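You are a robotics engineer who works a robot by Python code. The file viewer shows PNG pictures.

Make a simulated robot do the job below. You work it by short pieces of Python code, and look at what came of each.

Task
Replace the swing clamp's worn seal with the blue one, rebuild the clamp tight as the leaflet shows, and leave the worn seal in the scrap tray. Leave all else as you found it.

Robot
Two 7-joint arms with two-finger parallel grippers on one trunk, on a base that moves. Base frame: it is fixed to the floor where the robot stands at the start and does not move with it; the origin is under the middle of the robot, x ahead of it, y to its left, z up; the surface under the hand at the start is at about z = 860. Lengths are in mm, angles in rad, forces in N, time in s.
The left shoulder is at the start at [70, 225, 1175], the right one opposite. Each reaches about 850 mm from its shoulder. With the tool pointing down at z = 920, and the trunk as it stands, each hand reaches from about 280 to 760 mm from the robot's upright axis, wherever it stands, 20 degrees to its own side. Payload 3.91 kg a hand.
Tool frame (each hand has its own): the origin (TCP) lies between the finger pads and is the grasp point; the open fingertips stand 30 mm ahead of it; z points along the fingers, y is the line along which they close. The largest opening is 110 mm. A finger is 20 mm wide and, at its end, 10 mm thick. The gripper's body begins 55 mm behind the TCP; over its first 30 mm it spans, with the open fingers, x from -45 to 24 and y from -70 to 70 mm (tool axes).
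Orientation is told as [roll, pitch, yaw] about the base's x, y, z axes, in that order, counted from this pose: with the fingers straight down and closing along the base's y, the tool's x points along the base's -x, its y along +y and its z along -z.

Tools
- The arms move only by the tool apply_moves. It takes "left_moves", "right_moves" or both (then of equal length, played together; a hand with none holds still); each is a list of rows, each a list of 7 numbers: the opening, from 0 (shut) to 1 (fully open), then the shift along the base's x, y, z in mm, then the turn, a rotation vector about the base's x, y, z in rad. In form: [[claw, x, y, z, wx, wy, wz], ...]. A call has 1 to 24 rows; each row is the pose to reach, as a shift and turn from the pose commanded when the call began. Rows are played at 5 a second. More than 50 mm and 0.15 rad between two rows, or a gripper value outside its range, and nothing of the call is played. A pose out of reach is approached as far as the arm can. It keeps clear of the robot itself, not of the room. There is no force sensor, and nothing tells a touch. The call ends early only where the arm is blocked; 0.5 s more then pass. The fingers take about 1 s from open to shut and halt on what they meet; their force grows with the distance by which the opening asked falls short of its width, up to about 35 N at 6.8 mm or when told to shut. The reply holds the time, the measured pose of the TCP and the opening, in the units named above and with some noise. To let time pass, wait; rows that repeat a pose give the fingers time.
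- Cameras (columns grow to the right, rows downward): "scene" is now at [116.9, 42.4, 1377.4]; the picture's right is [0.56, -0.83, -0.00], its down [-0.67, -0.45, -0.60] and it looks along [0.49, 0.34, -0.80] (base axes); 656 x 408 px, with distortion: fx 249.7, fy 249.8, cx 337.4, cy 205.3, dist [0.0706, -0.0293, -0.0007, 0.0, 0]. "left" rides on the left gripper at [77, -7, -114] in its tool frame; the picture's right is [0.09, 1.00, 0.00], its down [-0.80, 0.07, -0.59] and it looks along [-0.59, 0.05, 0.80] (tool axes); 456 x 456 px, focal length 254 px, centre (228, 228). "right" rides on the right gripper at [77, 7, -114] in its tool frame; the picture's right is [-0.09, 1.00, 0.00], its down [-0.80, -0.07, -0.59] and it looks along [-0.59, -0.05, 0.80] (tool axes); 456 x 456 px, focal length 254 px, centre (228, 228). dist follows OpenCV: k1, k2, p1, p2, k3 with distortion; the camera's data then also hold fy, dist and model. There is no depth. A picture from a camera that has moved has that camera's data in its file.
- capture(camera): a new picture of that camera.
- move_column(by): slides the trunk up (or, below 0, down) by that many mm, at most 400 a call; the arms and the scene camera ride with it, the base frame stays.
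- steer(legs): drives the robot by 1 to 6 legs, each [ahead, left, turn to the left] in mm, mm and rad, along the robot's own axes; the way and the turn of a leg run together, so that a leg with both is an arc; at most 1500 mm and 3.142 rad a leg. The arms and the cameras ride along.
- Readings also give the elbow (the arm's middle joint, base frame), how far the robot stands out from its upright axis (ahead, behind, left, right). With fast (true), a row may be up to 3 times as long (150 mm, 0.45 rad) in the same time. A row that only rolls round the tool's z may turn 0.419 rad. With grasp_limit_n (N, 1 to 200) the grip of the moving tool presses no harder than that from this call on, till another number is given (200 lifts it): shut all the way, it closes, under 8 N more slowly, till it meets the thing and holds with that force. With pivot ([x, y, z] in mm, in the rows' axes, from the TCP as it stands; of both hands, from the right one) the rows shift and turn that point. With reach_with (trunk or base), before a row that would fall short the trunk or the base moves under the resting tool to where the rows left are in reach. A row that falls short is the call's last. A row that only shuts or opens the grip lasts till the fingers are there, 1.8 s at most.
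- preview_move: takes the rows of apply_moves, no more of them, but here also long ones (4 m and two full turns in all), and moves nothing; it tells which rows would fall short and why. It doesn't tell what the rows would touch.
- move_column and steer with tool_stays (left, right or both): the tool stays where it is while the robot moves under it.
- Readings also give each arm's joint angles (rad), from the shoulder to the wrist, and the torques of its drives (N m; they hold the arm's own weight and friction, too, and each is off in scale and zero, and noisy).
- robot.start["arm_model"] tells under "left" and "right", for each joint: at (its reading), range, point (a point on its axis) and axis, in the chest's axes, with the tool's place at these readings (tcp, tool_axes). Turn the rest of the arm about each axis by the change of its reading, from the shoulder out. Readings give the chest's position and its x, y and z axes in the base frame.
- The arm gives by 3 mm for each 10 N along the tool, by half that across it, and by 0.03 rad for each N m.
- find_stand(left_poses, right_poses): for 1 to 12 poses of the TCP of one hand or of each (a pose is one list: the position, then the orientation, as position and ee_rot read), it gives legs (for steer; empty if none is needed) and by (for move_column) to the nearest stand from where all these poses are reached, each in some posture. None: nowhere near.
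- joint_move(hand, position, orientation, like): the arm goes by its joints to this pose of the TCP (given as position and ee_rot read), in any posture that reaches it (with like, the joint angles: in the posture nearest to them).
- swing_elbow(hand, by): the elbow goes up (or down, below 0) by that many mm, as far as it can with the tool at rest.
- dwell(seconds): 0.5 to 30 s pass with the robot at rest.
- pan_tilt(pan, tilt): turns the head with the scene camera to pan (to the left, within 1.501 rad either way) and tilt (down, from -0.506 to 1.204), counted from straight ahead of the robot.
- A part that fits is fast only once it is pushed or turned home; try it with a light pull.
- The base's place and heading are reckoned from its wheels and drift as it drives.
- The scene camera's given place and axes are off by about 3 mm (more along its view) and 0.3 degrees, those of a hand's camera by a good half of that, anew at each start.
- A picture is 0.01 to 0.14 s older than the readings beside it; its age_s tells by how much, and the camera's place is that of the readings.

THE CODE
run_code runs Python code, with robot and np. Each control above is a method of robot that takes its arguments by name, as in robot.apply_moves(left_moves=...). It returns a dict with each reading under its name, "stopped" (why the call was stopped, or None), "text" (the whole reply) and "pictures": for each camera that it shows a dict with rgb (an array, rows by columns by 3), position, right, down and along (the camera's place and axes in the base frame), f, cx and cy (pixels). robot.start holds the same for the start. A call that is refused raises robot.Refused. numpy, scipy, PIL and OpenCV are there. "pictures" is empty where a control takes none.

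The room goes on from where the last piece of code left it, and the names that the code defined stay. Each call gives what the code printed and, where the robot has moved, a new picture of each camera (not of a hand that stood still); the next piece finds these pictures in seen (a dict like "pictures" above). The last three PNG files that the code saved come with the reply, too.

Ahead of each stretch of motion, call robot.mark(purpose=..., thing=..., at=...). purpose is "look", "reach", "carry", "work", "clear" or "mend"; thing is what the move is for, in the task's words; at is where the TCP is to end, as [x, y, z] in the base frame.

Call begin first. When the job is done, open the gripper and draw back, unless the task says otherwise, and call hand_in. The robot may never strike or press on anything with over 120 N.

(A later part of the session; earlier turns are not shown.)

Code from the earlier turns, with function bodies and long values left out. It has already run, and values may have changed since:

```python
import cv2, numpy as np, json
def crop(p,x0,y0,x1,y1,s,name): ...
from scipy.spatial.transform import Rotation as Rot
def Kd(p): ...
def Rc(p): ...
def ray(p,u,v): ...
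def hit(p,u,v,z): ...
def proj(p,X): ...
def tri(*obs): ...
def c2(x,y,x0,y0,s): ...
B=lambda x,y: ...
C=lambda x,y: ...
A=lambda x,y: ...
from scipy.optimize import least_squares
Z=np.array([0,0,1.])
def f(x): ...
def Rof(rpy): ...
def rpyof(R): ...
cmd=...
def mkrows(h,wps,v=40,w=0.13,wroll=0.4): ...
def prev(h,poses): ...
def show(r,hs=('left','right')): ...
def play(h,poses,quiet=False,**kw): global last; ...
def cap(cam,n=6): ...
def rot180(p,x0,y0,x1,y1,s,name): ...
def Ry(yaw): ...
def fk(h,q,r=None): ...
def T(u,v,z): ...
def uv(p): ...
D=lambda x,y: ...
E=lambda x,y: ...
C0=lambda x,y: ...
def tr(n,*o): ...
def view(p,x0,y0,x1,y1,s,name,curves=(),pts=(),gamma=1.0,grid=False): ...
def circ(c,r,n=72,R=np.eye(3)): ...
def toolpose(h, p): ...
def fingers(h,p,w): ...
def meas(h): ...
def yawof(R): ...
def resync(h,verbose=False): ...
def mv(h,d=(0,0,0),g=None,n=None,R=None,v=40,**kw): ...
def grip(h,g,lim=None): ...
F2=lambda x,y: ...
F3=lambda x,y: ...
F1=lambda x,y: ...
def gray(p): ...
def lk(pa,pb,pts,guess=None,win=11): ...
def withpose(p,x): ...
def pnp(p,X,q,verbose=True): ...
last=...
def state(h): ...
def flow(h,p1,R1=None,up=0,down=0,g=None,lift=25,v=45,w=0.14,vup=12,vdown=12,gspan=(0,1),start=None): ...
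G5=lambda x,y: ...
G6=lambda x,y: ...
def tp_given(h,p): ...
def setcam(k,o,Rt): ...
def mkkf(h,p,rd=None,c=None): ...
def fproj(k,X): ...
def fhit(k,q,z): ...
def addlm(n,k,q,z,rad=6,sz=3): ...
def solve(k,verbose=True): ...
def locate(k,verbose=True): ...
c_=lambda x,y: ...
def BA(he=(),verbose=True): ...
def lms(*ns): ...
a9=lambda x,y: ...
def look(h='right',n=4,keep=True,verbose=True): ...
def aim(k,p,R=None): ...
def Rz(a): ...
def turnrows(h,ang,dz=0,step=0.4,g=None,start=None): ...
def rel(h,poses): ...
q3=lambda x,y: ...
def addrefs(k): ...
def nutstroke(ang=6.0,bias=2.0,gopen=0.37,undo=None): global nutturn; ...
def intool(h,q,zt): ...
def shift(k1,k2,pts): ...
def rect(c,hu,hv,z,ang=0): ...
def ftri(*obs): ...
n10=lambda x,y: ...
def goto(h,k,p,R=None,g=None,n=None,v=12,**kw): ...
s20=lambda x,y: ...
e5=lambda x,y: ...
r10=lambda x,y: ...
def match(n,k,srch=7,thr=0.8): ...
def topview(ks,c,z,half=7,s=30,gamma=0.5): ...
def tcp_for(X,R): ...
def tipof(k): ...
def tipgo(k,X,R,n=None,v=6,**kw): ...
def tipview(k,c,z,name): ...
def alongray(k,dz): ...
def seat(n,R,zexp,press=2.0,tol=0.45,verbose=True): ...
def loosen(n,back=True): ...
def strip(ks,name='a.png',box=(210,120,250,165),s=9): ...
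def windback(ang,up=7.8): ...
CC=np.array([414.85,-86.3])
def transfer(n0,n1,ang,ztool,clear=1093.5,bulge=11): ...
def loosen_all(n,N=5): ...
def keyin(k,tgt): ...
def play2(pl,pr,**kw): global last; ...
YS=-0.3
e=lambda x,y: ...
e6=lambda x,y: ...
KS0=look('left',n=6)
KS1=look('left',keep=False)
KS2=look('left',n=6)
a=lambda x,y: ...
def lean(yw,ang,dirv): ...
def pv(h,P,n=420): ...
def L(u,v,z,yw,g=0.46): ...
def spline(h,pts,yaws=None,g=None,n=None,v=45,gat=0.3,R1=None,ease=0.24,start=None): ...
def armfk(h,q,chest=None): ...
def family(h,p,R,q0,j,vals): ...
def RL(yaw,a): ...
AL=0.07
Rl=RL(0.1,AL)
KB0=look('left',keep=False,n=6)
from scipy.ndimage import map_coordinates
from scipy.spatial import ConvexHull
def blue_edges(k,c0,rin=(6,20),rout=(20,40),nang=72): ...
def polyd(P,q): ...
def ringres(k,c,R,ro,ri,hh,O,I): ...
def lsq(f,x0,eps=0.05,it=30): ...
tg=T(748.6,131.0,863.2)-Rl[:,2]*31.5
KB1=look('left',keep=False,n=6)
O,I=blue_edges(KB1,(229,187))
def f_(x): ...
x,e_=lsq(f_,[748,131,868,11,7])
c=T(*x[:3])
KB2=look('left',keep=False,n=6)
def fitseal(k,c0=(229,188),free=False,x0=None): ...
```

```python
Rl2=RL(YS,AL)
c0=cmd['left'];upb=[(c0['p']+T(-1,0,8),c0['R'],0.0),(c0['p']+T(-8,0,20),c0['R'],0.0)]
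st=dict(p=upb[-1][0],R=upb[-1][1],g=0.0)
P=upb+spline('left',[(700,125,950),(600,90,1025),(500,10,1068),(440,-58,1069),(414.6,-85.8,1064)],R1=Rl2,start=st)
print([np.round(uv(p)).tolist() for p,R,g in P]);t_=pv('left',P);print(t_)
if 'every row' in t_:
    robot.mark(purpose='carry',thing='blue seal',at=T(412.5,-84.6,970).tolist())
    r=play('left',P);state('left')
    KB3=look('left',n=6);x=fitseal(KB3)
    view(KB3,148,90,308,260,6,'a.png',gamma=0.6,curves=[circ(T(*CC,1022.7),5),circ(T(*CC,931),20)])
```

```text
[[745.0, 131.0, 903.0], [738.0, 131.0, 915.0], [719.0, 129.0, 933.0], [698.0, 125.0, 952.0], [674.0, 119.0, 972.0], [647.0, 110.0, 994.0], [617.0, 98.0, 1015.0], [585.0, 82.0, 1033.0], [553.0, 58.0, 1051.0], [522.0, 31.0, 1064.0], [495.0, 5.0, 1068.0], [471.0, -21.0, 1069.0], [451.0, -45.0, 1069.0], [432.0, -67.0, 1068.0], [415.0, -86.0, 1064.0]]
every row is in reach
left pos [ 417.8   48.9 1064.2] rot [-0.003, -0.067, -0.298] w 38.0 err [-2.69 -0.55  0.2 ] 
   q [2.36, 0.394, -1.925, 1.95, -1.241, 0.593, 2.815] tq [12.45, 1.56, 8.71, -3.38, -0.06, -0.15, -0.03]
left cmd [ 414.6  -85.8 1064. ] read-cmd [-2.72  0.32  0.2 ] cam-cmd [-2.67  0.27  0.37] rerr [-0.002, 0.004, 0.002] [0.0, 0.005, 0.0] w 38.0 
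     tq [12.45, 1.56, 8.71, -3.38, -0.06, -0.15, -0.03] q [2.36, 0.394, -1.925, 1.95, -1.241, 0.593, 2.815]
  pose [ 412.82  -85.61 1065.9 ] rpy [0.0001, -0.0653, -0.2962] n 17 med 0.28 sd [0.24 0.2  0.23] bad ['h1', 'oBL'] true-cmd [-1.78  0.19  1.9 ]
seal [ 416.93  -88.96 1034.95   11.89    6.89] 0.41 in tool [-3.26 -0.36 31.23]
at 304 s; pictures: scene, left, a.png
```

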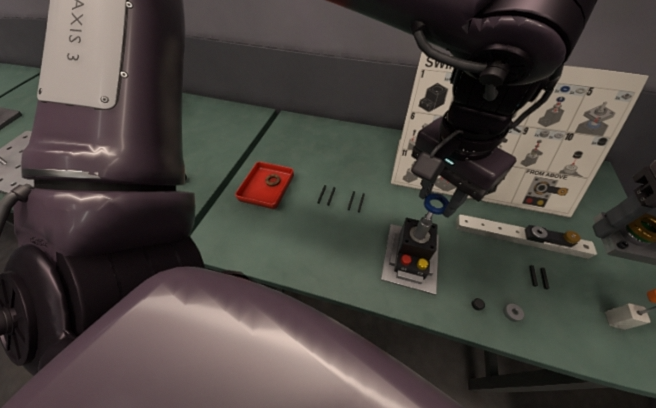

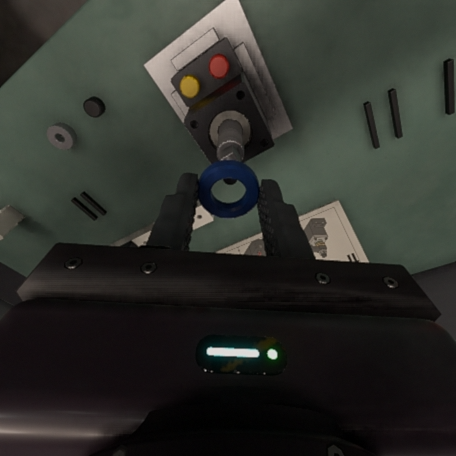

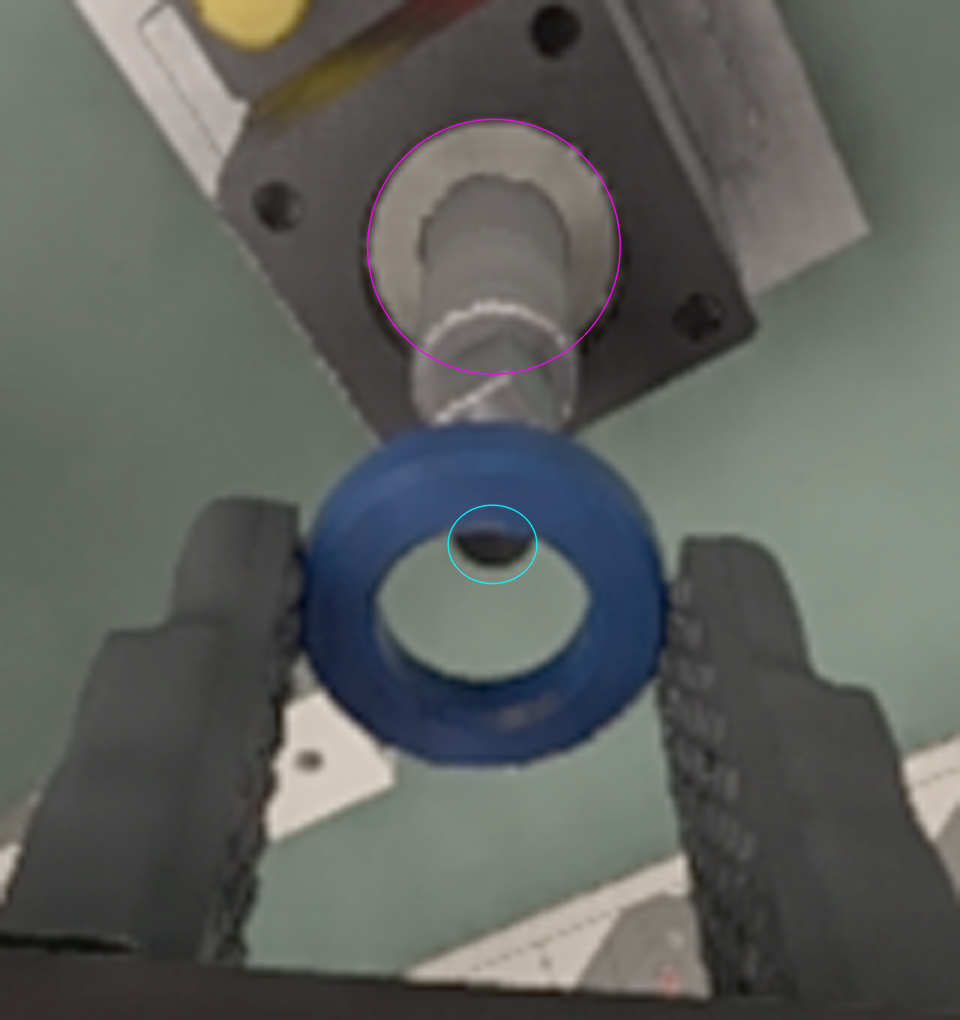

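```python
SEALT=np.array([-0.9,-0.25,27.8])
def sealc(k): return k['o']+k['Rt']@SEALT
print('seal top centre',uv(sealc(KB3)), 'axis', uv(KB3['Rt']@KB2['Rt'].T@Z*100))
view(KB3,198,105,262,195,11,'a.png',gamma=0.7,curves=[circ(T(*CC,1022.7),4.5),circ(T(*CC,931),11),circ(T(*CC,978.5),11)])
view(KB3,198,105,262,195,11,'b.png',gamma=0.7)
view(KS2,198,105,262,195,11,'c.png',gamma=0.7,curves=[circ(T(*CC,1022.7),4.5),circ(T(*CC,931),11),circ(T(*CC,978.5),11)])
print(uv(KS2['o']))
```

```text
seal top centre [ 414.89  -87.38 1038.21] axis [  0.12   0.17 100.  ]
[ 413.23  -84.18 1069.23]
at 304 s; pictures: a.png, b.png, c.png
```

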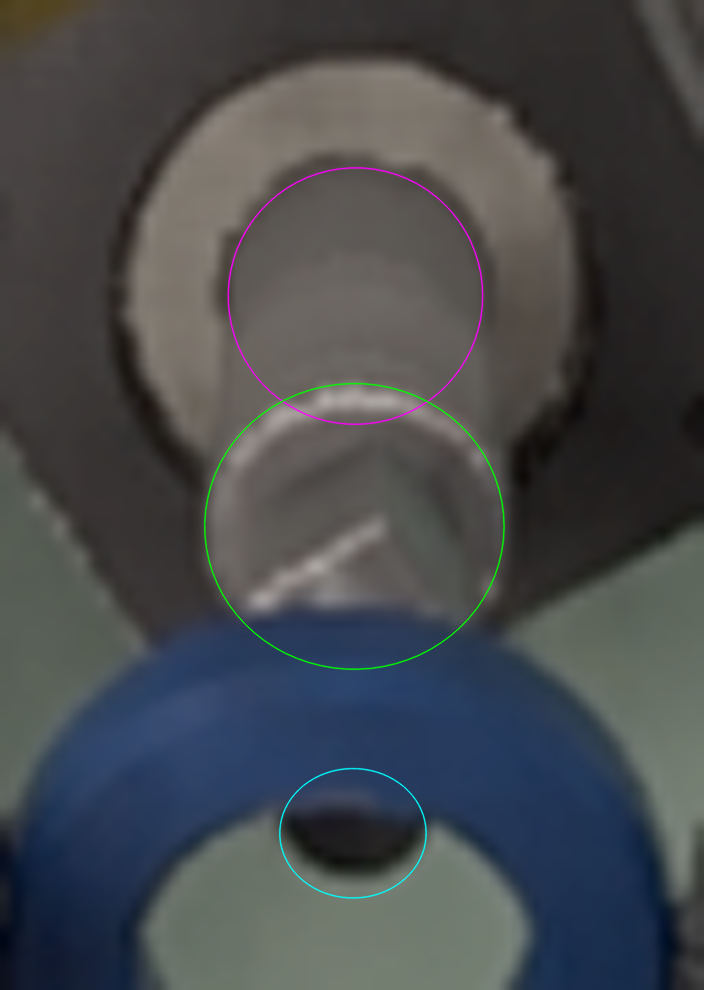

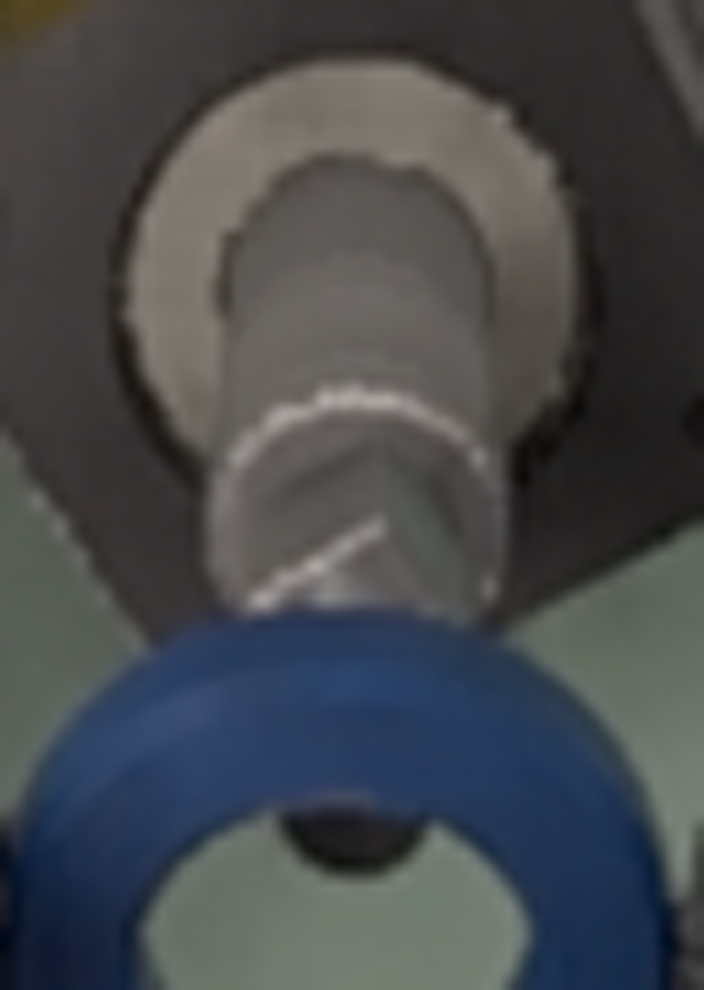

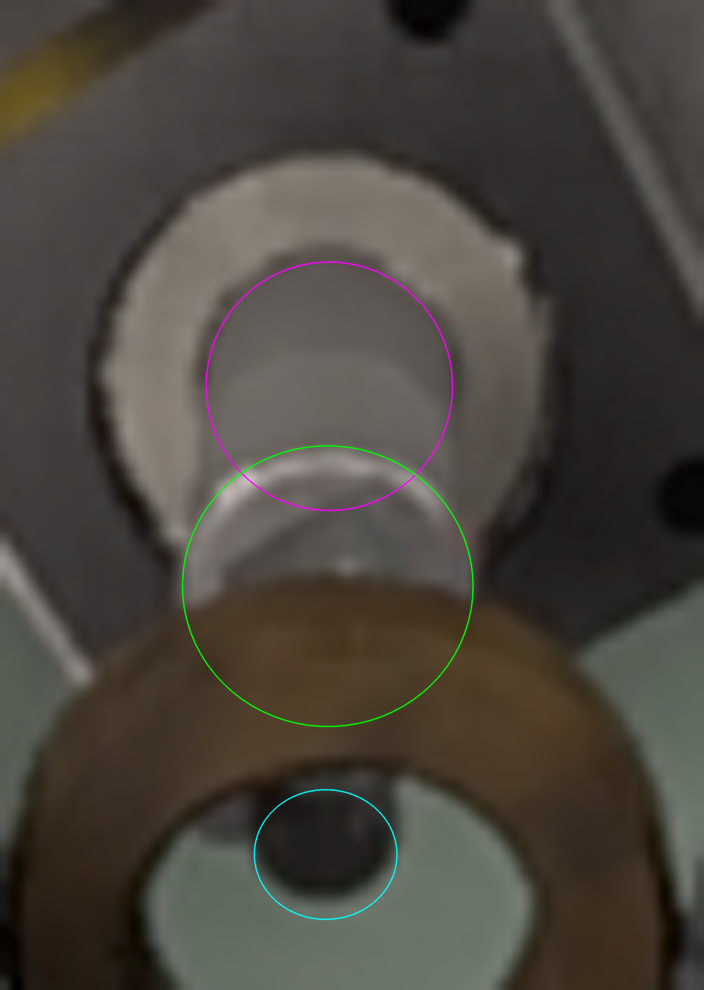

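```python
def sealgo(k,z,c=None,v=15,**kw):
    c=CC if c is None else c
    d=T(c[0],c[1],z)-sealc(k)
    return play('left',mkrows('left',[dict(p=k['cmd'][0]+d,v=v)]),quiet=True,**kw)
r=sealgo(KB3,1002,(CC[0]-0.5,CC[1]+0.2));state('left')
KB4=look('left',n=6);print(uv(sealc(KB4)))
def sealview(k,name='a.png'):
    c=sealc(k);view(k,188,130,272,230,10,name,gamma=0.7,curves=[circ(c,20),circ(T(*CC,931),11),circ(T(*CC,978.5),11)])
sealview(KB4)
```

```text
left cmd [ 414.06  -84.52 1027.79] read-cmd [-1.74 -0.89 -0.29] cam-cmd [-2.73 -1.16  0.64] rerr [-0.002, 0.004, 0.002] [0.001, 0.004, 0.001] w 38.0 
     tq [13.73, 1.67, 9.55, -3.43, 0.08, -0.12, -0.02] q [2.302, 0.391, -1.963, 1.986, -1.185, 0.506, 2.852]
  pose [ 412.4   -85.31 1029.53] rpy [0.0013, -0.0652, -0.2953] n 18 med 0.26 sd [0.18 0.15 0.17] bad ['h1', 'oBR'] true-cmd [-1.66 -0.79  1.74]
[ 414.49  -87.05 1001.84]
at 305 s; pictures: scene, left, a.png
```

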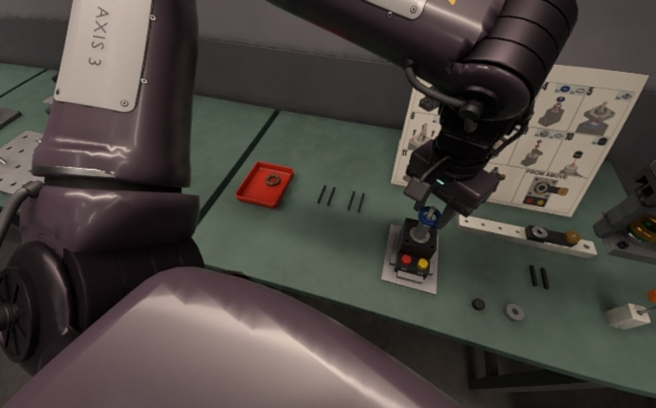

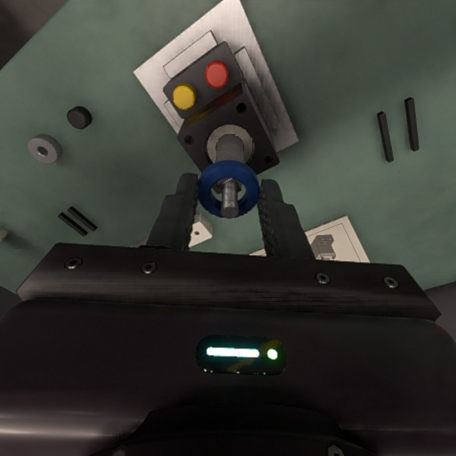

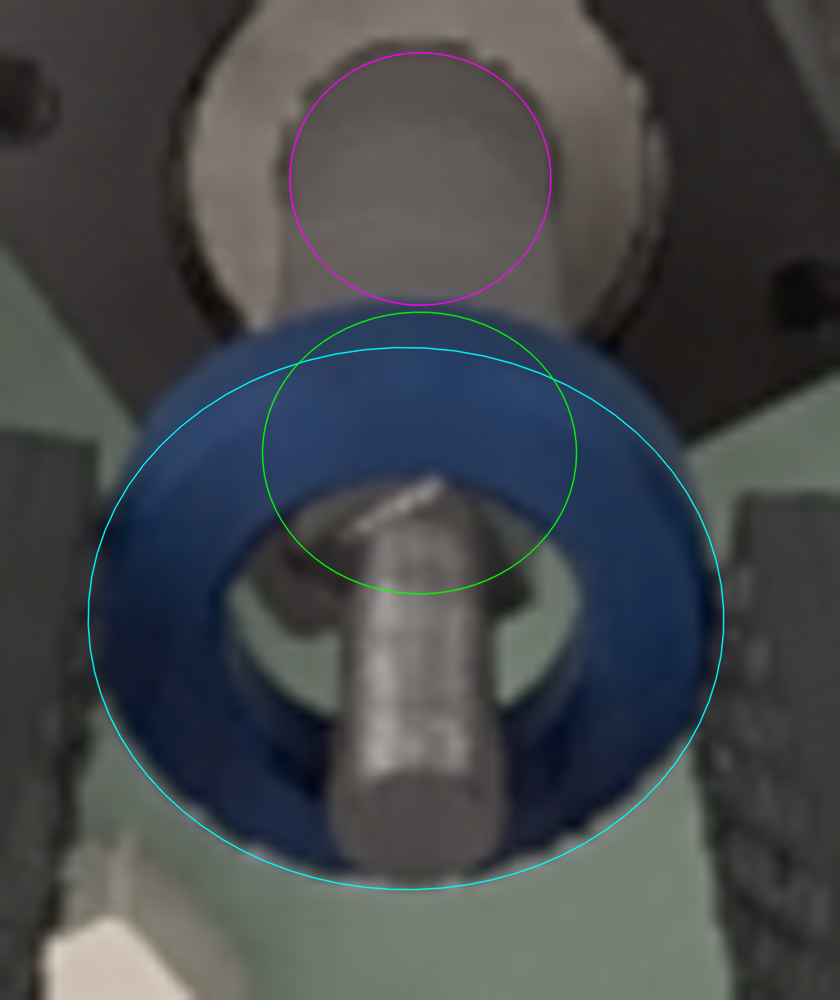

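```python
r=sealgo(KB4,989.5,(CC[0],CC[1]+0.1),v=8);state('left')
KB5=look('left',n=6);print(uv(sealc(KB5)));sealview(KB5)
```

```text
left cmd [ 414.42  -83.67 1015.44] read-cmd [-0.68 -0.95 -0.54] cam-cmd [-1.63 -1.48  0.61] rerr [-0.002, 0.004, 0.001] [-0.001, 0.003, -0.0] w 38.0 
     tq [13.47, 1.64, 9.21, -2.66, 0.1, -0.15, 0.05] q [2.276, 0.393, -1.976, 1.993, -1.171, 0.473, 2.854]
  pose [ 413.94  -84.42 1017.09] rpy [0.0007, -0.0654, -0.296] n 16 med 0.24 sd [0.16 0.13 0.17] bad ['k2', 'r3'] true-cmd [-0.48 -0.75  1.65]
[416.02 -86.18 989.41]
at 306 s; pictures: scene, left, a.png
```

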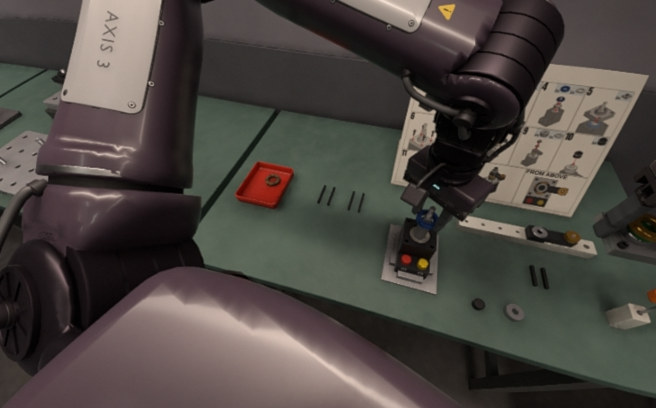

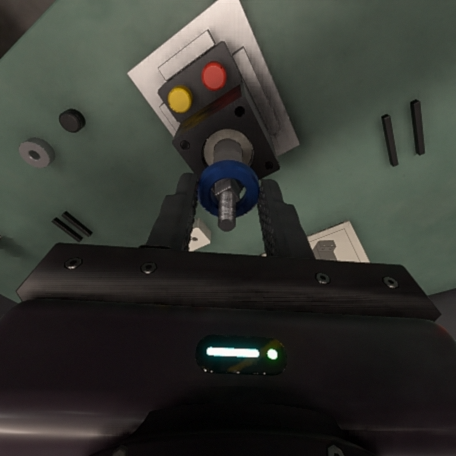

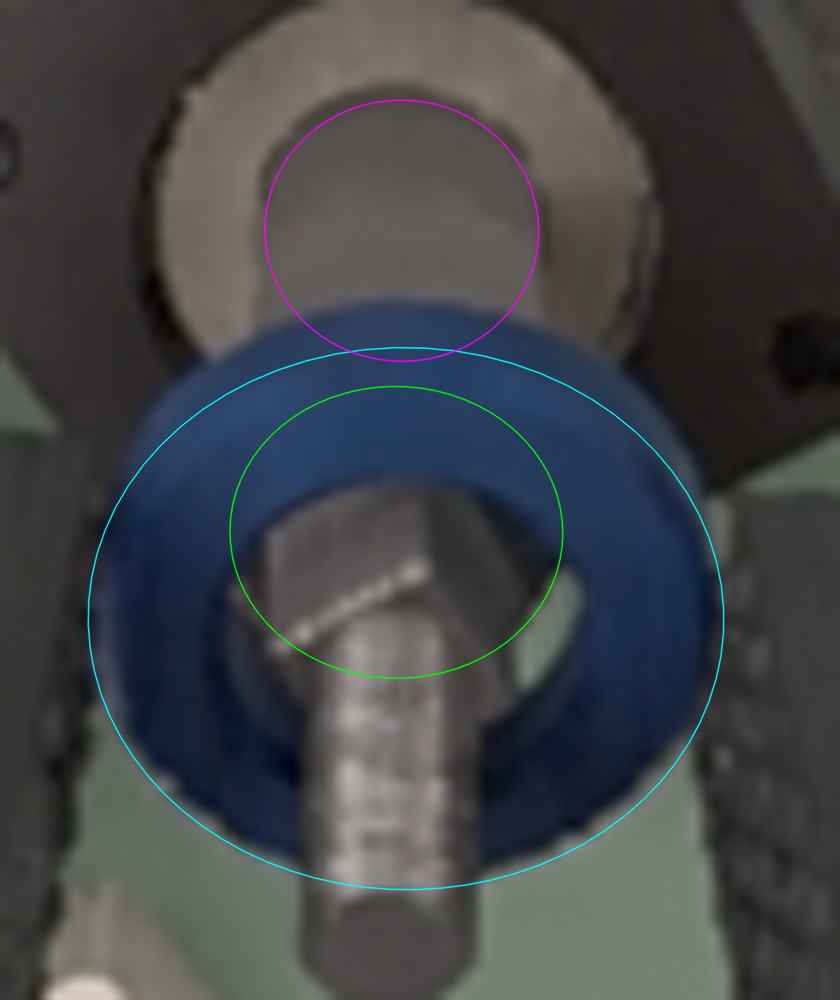

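```python
d=T(CC[0],CC[1],0)-sealc(KB5)*[1,1,0];c0=cmd['left']
P=[(c0['p']+d+T(0,0,-1),c0['R'],0.0),(c0['p']+d+T(0,0,-4),c0['R'],0.0),(c0['p']+d+T(0,0,-7),c0['R'],0.0),(c0['p']+d+T(0,0,-10),c0['R'],0.0)]
r=play('left',P,quiet=True);state('left')
KB6=look('left',n=6);print(uv(sealc(KB6)));sealview(KB6)
```

```text
left cmd [ 413.24  -83.79 1005.44] read-cmd [-1.4  -0.83 -0.14] cam-cmd [-0.97 -1.94 -0.2 ] rerr [-0.002, 0.004, 0.002] [-0.001, 0.003, 0.0] w 38.0 
     tq [13.89, 1.23, 9.27, -2.83, 0.1, -0.25, 0.02] q [2.253, 0.389, -1.981, 2.002, -1.162, 0.445, 2.864]
  pose [ 411.99  -84.5  1006.52] rpy [0.0011, -0.0655, -0.2952] n 15 med 0.20 sd [0.15 0.12 0.16] bad ['k2', 'r4'] true-cmd [-1.25 -0.71  1.08]
[414.08 -86.25 978.84]
at 307 s; pictures: scene, left, a.png
```

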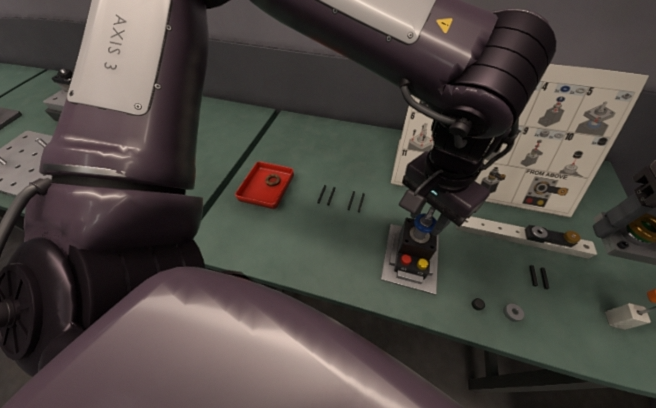

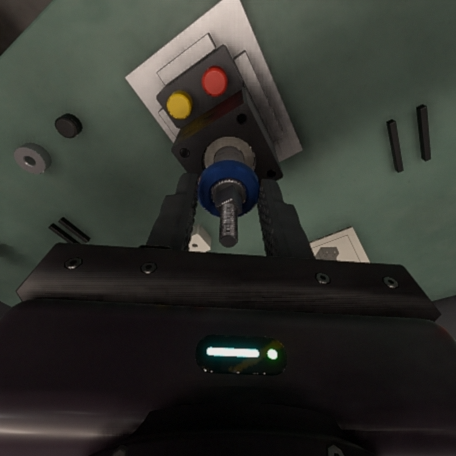

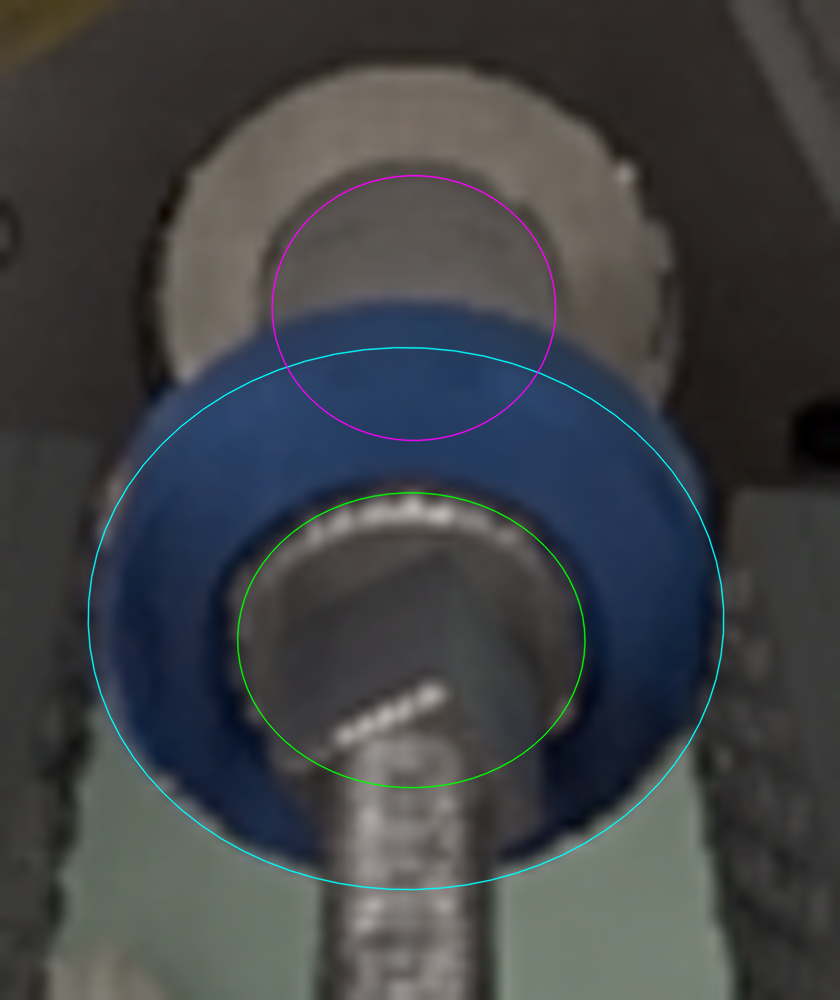

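```python
r=sealgo(KB6,944.5,(CC[0]-0.3,CC[1]),v=9);state('left')
KB7=look('left',n=6);print(uv(sealc(KB7)));sealview(KB7)
```

```text
left cmd [413.71 -83.84 971.1 ] read-cmd [-2.06  0.54  0.7 ] cam-cmd [-1.28 -1.01  0.97] rerr [-0.004, -0.004, -0.0] [-0.0, -0.003, -0.001] w 38.0 
     tq [14.18, 0.34, 7.67, -2.29, -0.61, -0.13, 0.03] q [2.204, 0.377, -2.032, 2.016, -1.108, 0.365, 2.88]
  pose [412.47 -83.34 973.81] rpy [0.0004, -0.0712, -0.2973] n 10 med 0.34 sd [0.15 0.14 0.22] bad ['k2'] true-cmd [-1.24  0.5   2.71]
[414.67 -85.2  946.15]
at 308 s; pictures: scene, left, a.png
```

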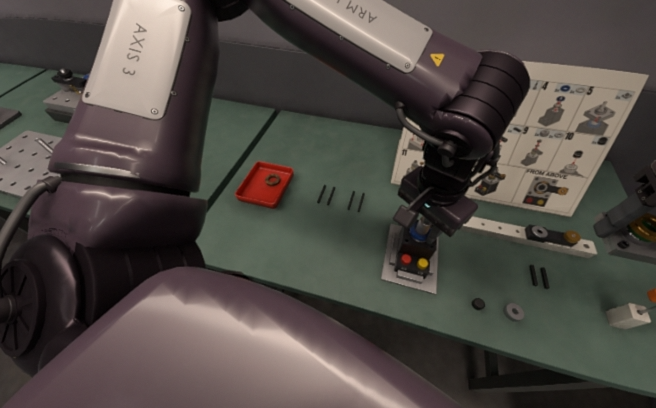

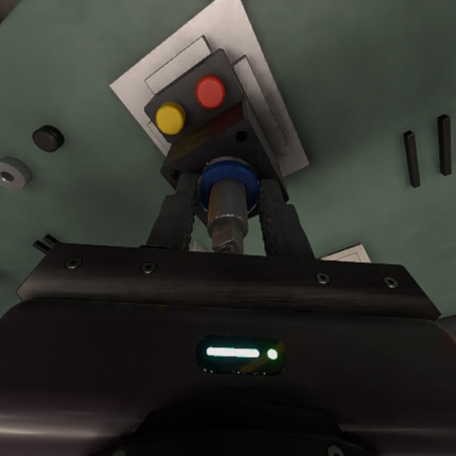

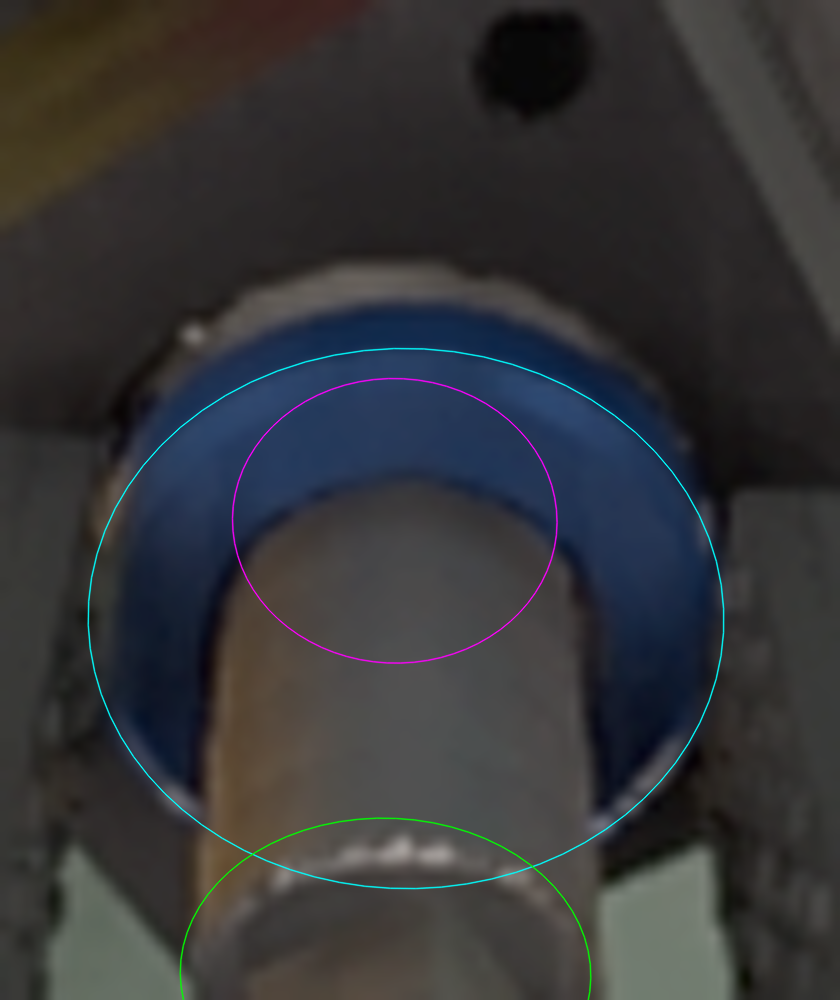

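```python
def jac(h,q,pt=None):
    p0,R0,_=armfk(h,q);J=[]
    for j in range(7):
        qq=np.array(q,float);qq[j]+=1e-5;p1,R1,_=armfk(h,qq)
        J.append(np.r_[(p1-p0)/1e-5/1000,Rot.from_matrix(R1@R0.T).as_rotvec()/1e-5])
    return np.array(J)   # 7x6
q=last['left_joint angles'];J=jac('left',q)
dt=np.array([-0.3,-1.0,-1.8,0.3,-0.7,0.07,0]);W=1/np.array([.5,.5,.4,.4,.08,.08,.05])
for nm,off in(('seal',np.array([0,0,-0.03])),('palm',np.array([0.006,-0.002,0.05]))):
    Jf=J[:,:3]+np.cross(J[:,3:],off)
    F=np.linalg.lstsq(Jf*W[:,None],-dt*W,rcond=None)[0];print(nm,uv(F),'res',np.round(-Jf@F-dt,2))
print(np.round(J,2))
ps=cap('scene',6);view(ps,385,170,485,290,8,'b.png',gamma=0.6)
view(KS1,188,130,272,260,8,'c.png',gamma=0.6);view(KB7,188,130,272,260,8,'a.png',gamma=0.6);print(uv(KS1['o']),uv(KS0['o']))
```

```text
seal [-0.77 -2.34  2.42] res [-0.54  1.1   0.3   0.23  0.   -0.01 -0.01]
palm [-0.96 -3.    2.42] res [-0.55  1.36  0.22  0.18  0.02 -0.    0.03]
[[ 0.2  -0.    0.34 -0.   -1.   -0.  ]
 [ 0.14  0.16  0.1  -0.59 -0.    0.81]
 [-0.02 -0.34  0.26 -0.75 -0.37 -0.55]
 [-0.37  0.05 -0.15  0.4   0.42 -0.82]
 [-0.01 -0.25  0.   -0.9   0.03 -0.43]
 [-0.19  0.01 -0.01  0.04  1.   -0.02]
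 [ 0.    0.   -0.   -0.07  0.02  1.  ]]
[414.62 -85.93 976.76] [414.59 -86.09 969.48]
at 308 s; pictures: b.png, c.png, a.png
```

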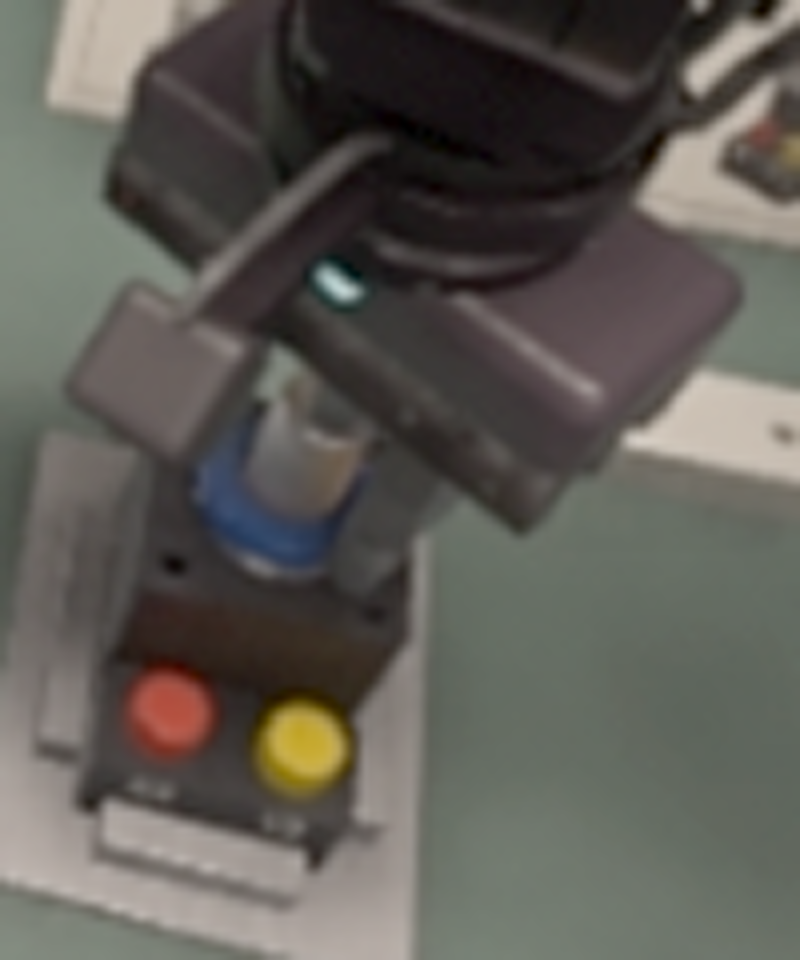

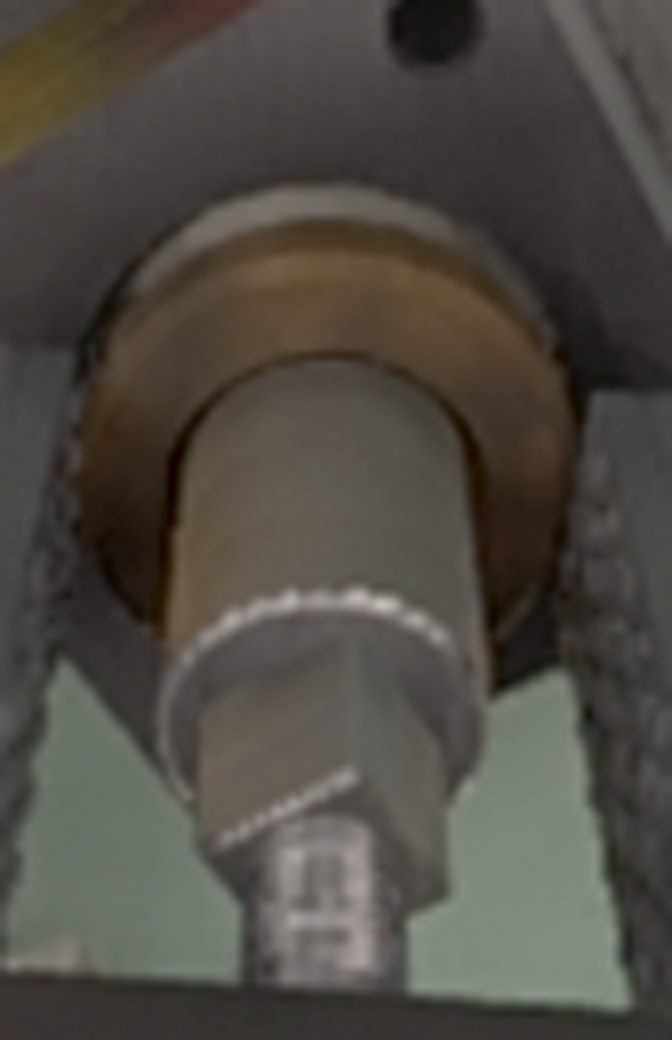

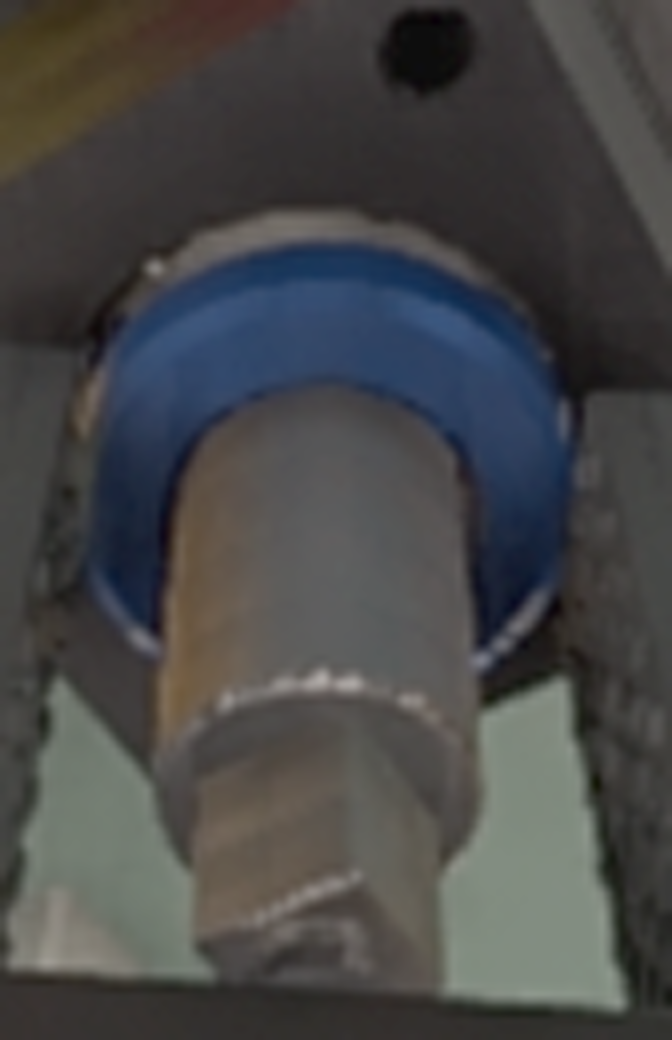

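```python
r=mv('left',(0,-1.3,-2.5),n=2);state('left')
KB8=look('left',n=6);print(uv(sealc(KB8)));sealview(KB8)
```

```text
left cmd [413.71 -85.14 968.6 ] read-cmd [-1.14 -1.42  0.5 ] cam-cmd [-1.11  0.72  0.11] rerr [0.001, -0.003, -0.001] [0.003, 0.001, 0.001] w 38.0 
     tq [13.54, 0.92, 9.73, -2.85, 0.07, -0.27, 0.02] q [2.196, 0.367, -2.032, 2.011, -1.108, 0.36, 2.883]
  pose [412.28 -84.68 970.7 ] rpy [0.0046, -0.0678, -0.2968] n 10 med 0.38 sd [0.14 0.14 0.21] bad ['k2'] true-cmd [-1.43  0.46  2.1 ]
[414.47 -86.39 943.03]
at 309 s; pictures: scene, a.png
```

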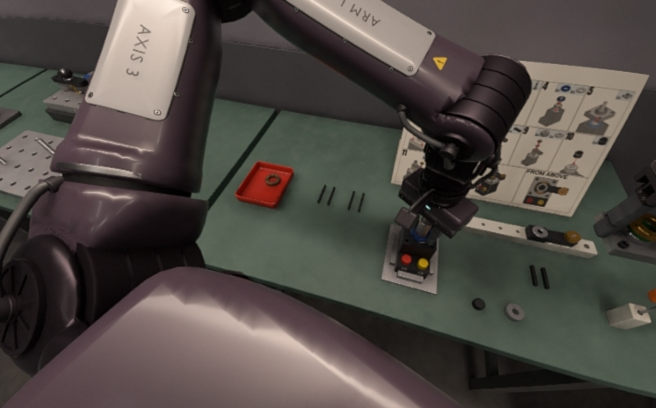

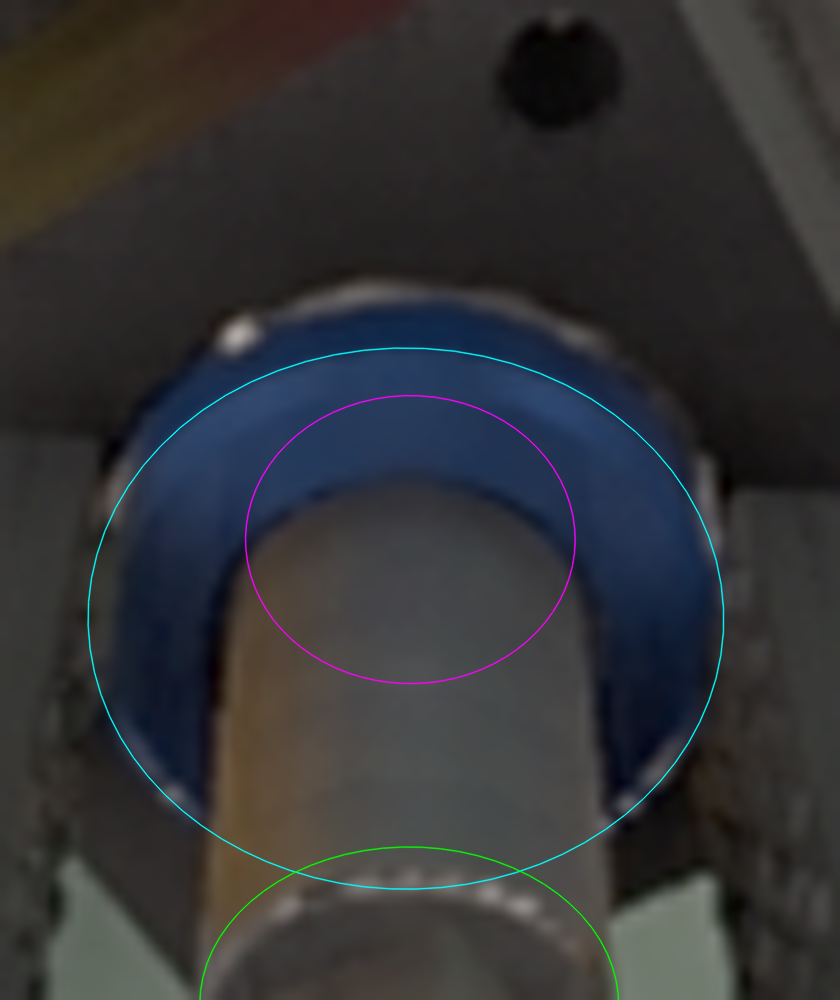

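```python
robot.mark(purpose='work',thing='blue seal',at=(cmd['left']['p']+T(0.2,0,-4)).tolist())
r=mv('left',(0.2,0,-4.0),n=2);state('left')
KB9=look('left',n=6);print(uv(sealc(KB9)));sealview(KB9)
view(KS0,188,130,272,230,10,'b.png',gamma=0.7,curves=[circ(T(*CC,939.5),20),circ(T(*CC,931),11),circ(T(*CC,978.5),11)])
```

```text
left cmd [413.91 -85.14 964.6 ] read-cmd [-1.24 -0.18  1.8 ] cam-cmd [-2.14 -0.72  2.21] rerr [0.002, -0.006, 0.0] [0.002, -0.002, 0.0] w 38.0 
     tq [10.87, -0.47, 7.76, -2.01, 0.29, -0.22, 0.04] q [2.192, 0.365, -2.032, 2.011, -1.108, 0.353, 2.885]
  pose [411.94 -84.76 969.28] rpy [0.0039, -0.0703, -0.2966] n 9 med 0.38 sd [0.15 0.15 0.22] bad ['k2'] true-cmd [-1.97  0.38  4.68]
[414.18 -86.52 941.61]
at 310 s; pictures: scene, a.png, b.png
```

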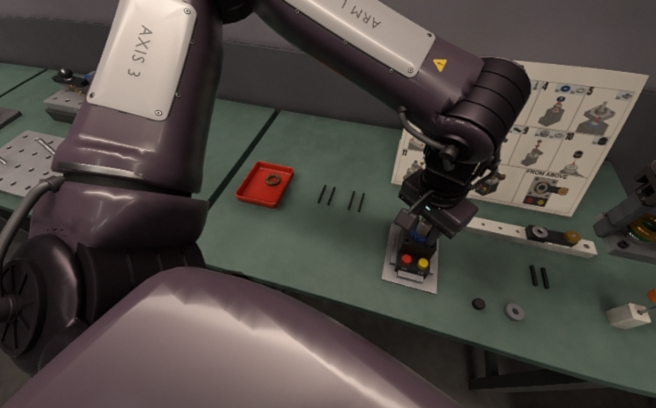

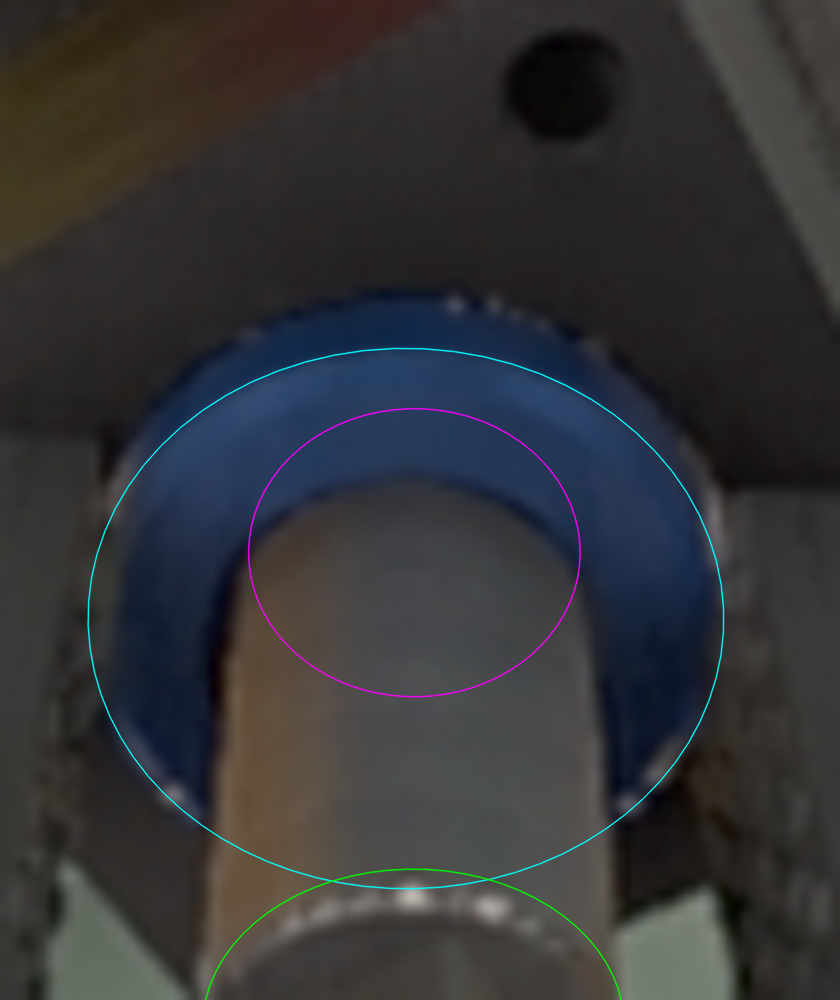

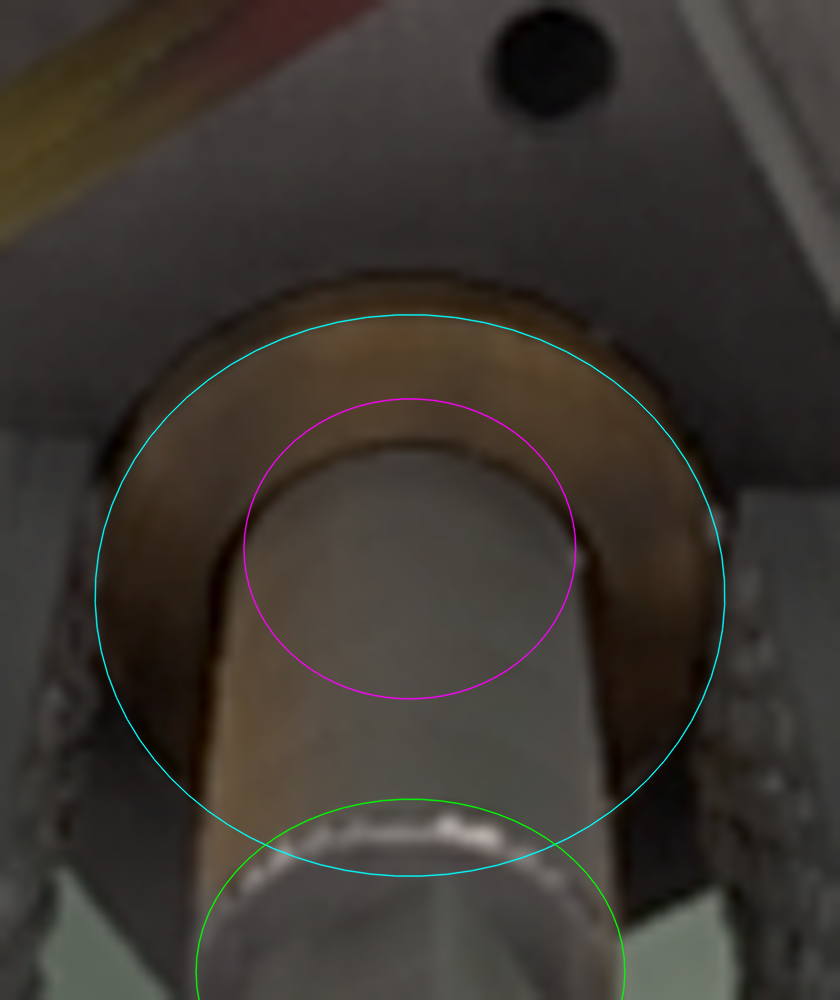

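```python
robot.mark(purpose='clear',thing='blue seal',at=(cmd['left']['p']+T(0,0,3)).tolist())
r=mv('left',(0,0,3.0),g=0.43,n=1);r=grip('left',0.43);state('left')
KB10=look('left',n=6);print(uv(sealc(KB10)))
view(KB10,188,130,272,230,10,'a.png',gamma=0.7,curves=[circ(T(*CC,939.5),20),circ(T(*CC,935.5),20.5)])
view(KB10,188,130,272,230,10,'b.png',gamma=0.7)
```

```text
left cmd [413.91 -85.14 967.6 ] read-cmd [-2.38 -1.38 -0.  ] cam-cmd [-2.13 -0.14  0.36] rerr [0.003, -0.004, 0.0] [0.004, 0.0, 0.001] w 46.9 
     tq [14.0, 1.39, 9.04, -3.04, 0.01, -0.13, 0.01] q [2.192, 0.365, -2.03, 2.009, -1.11, 0.356, 2.885]
  pose [412.3  -85.57 969.75] rpy [0.0047, -0.0691, -0.2967] n 9 med 0.30 sd [0.14 0.14 0.22] bad ['red', 'k2'] true-cmd [-1.61 -0.43  2.15]
[414.52 -87.3  942.08]
at 311 s; pictures: scene, left, a.png, b.png
```

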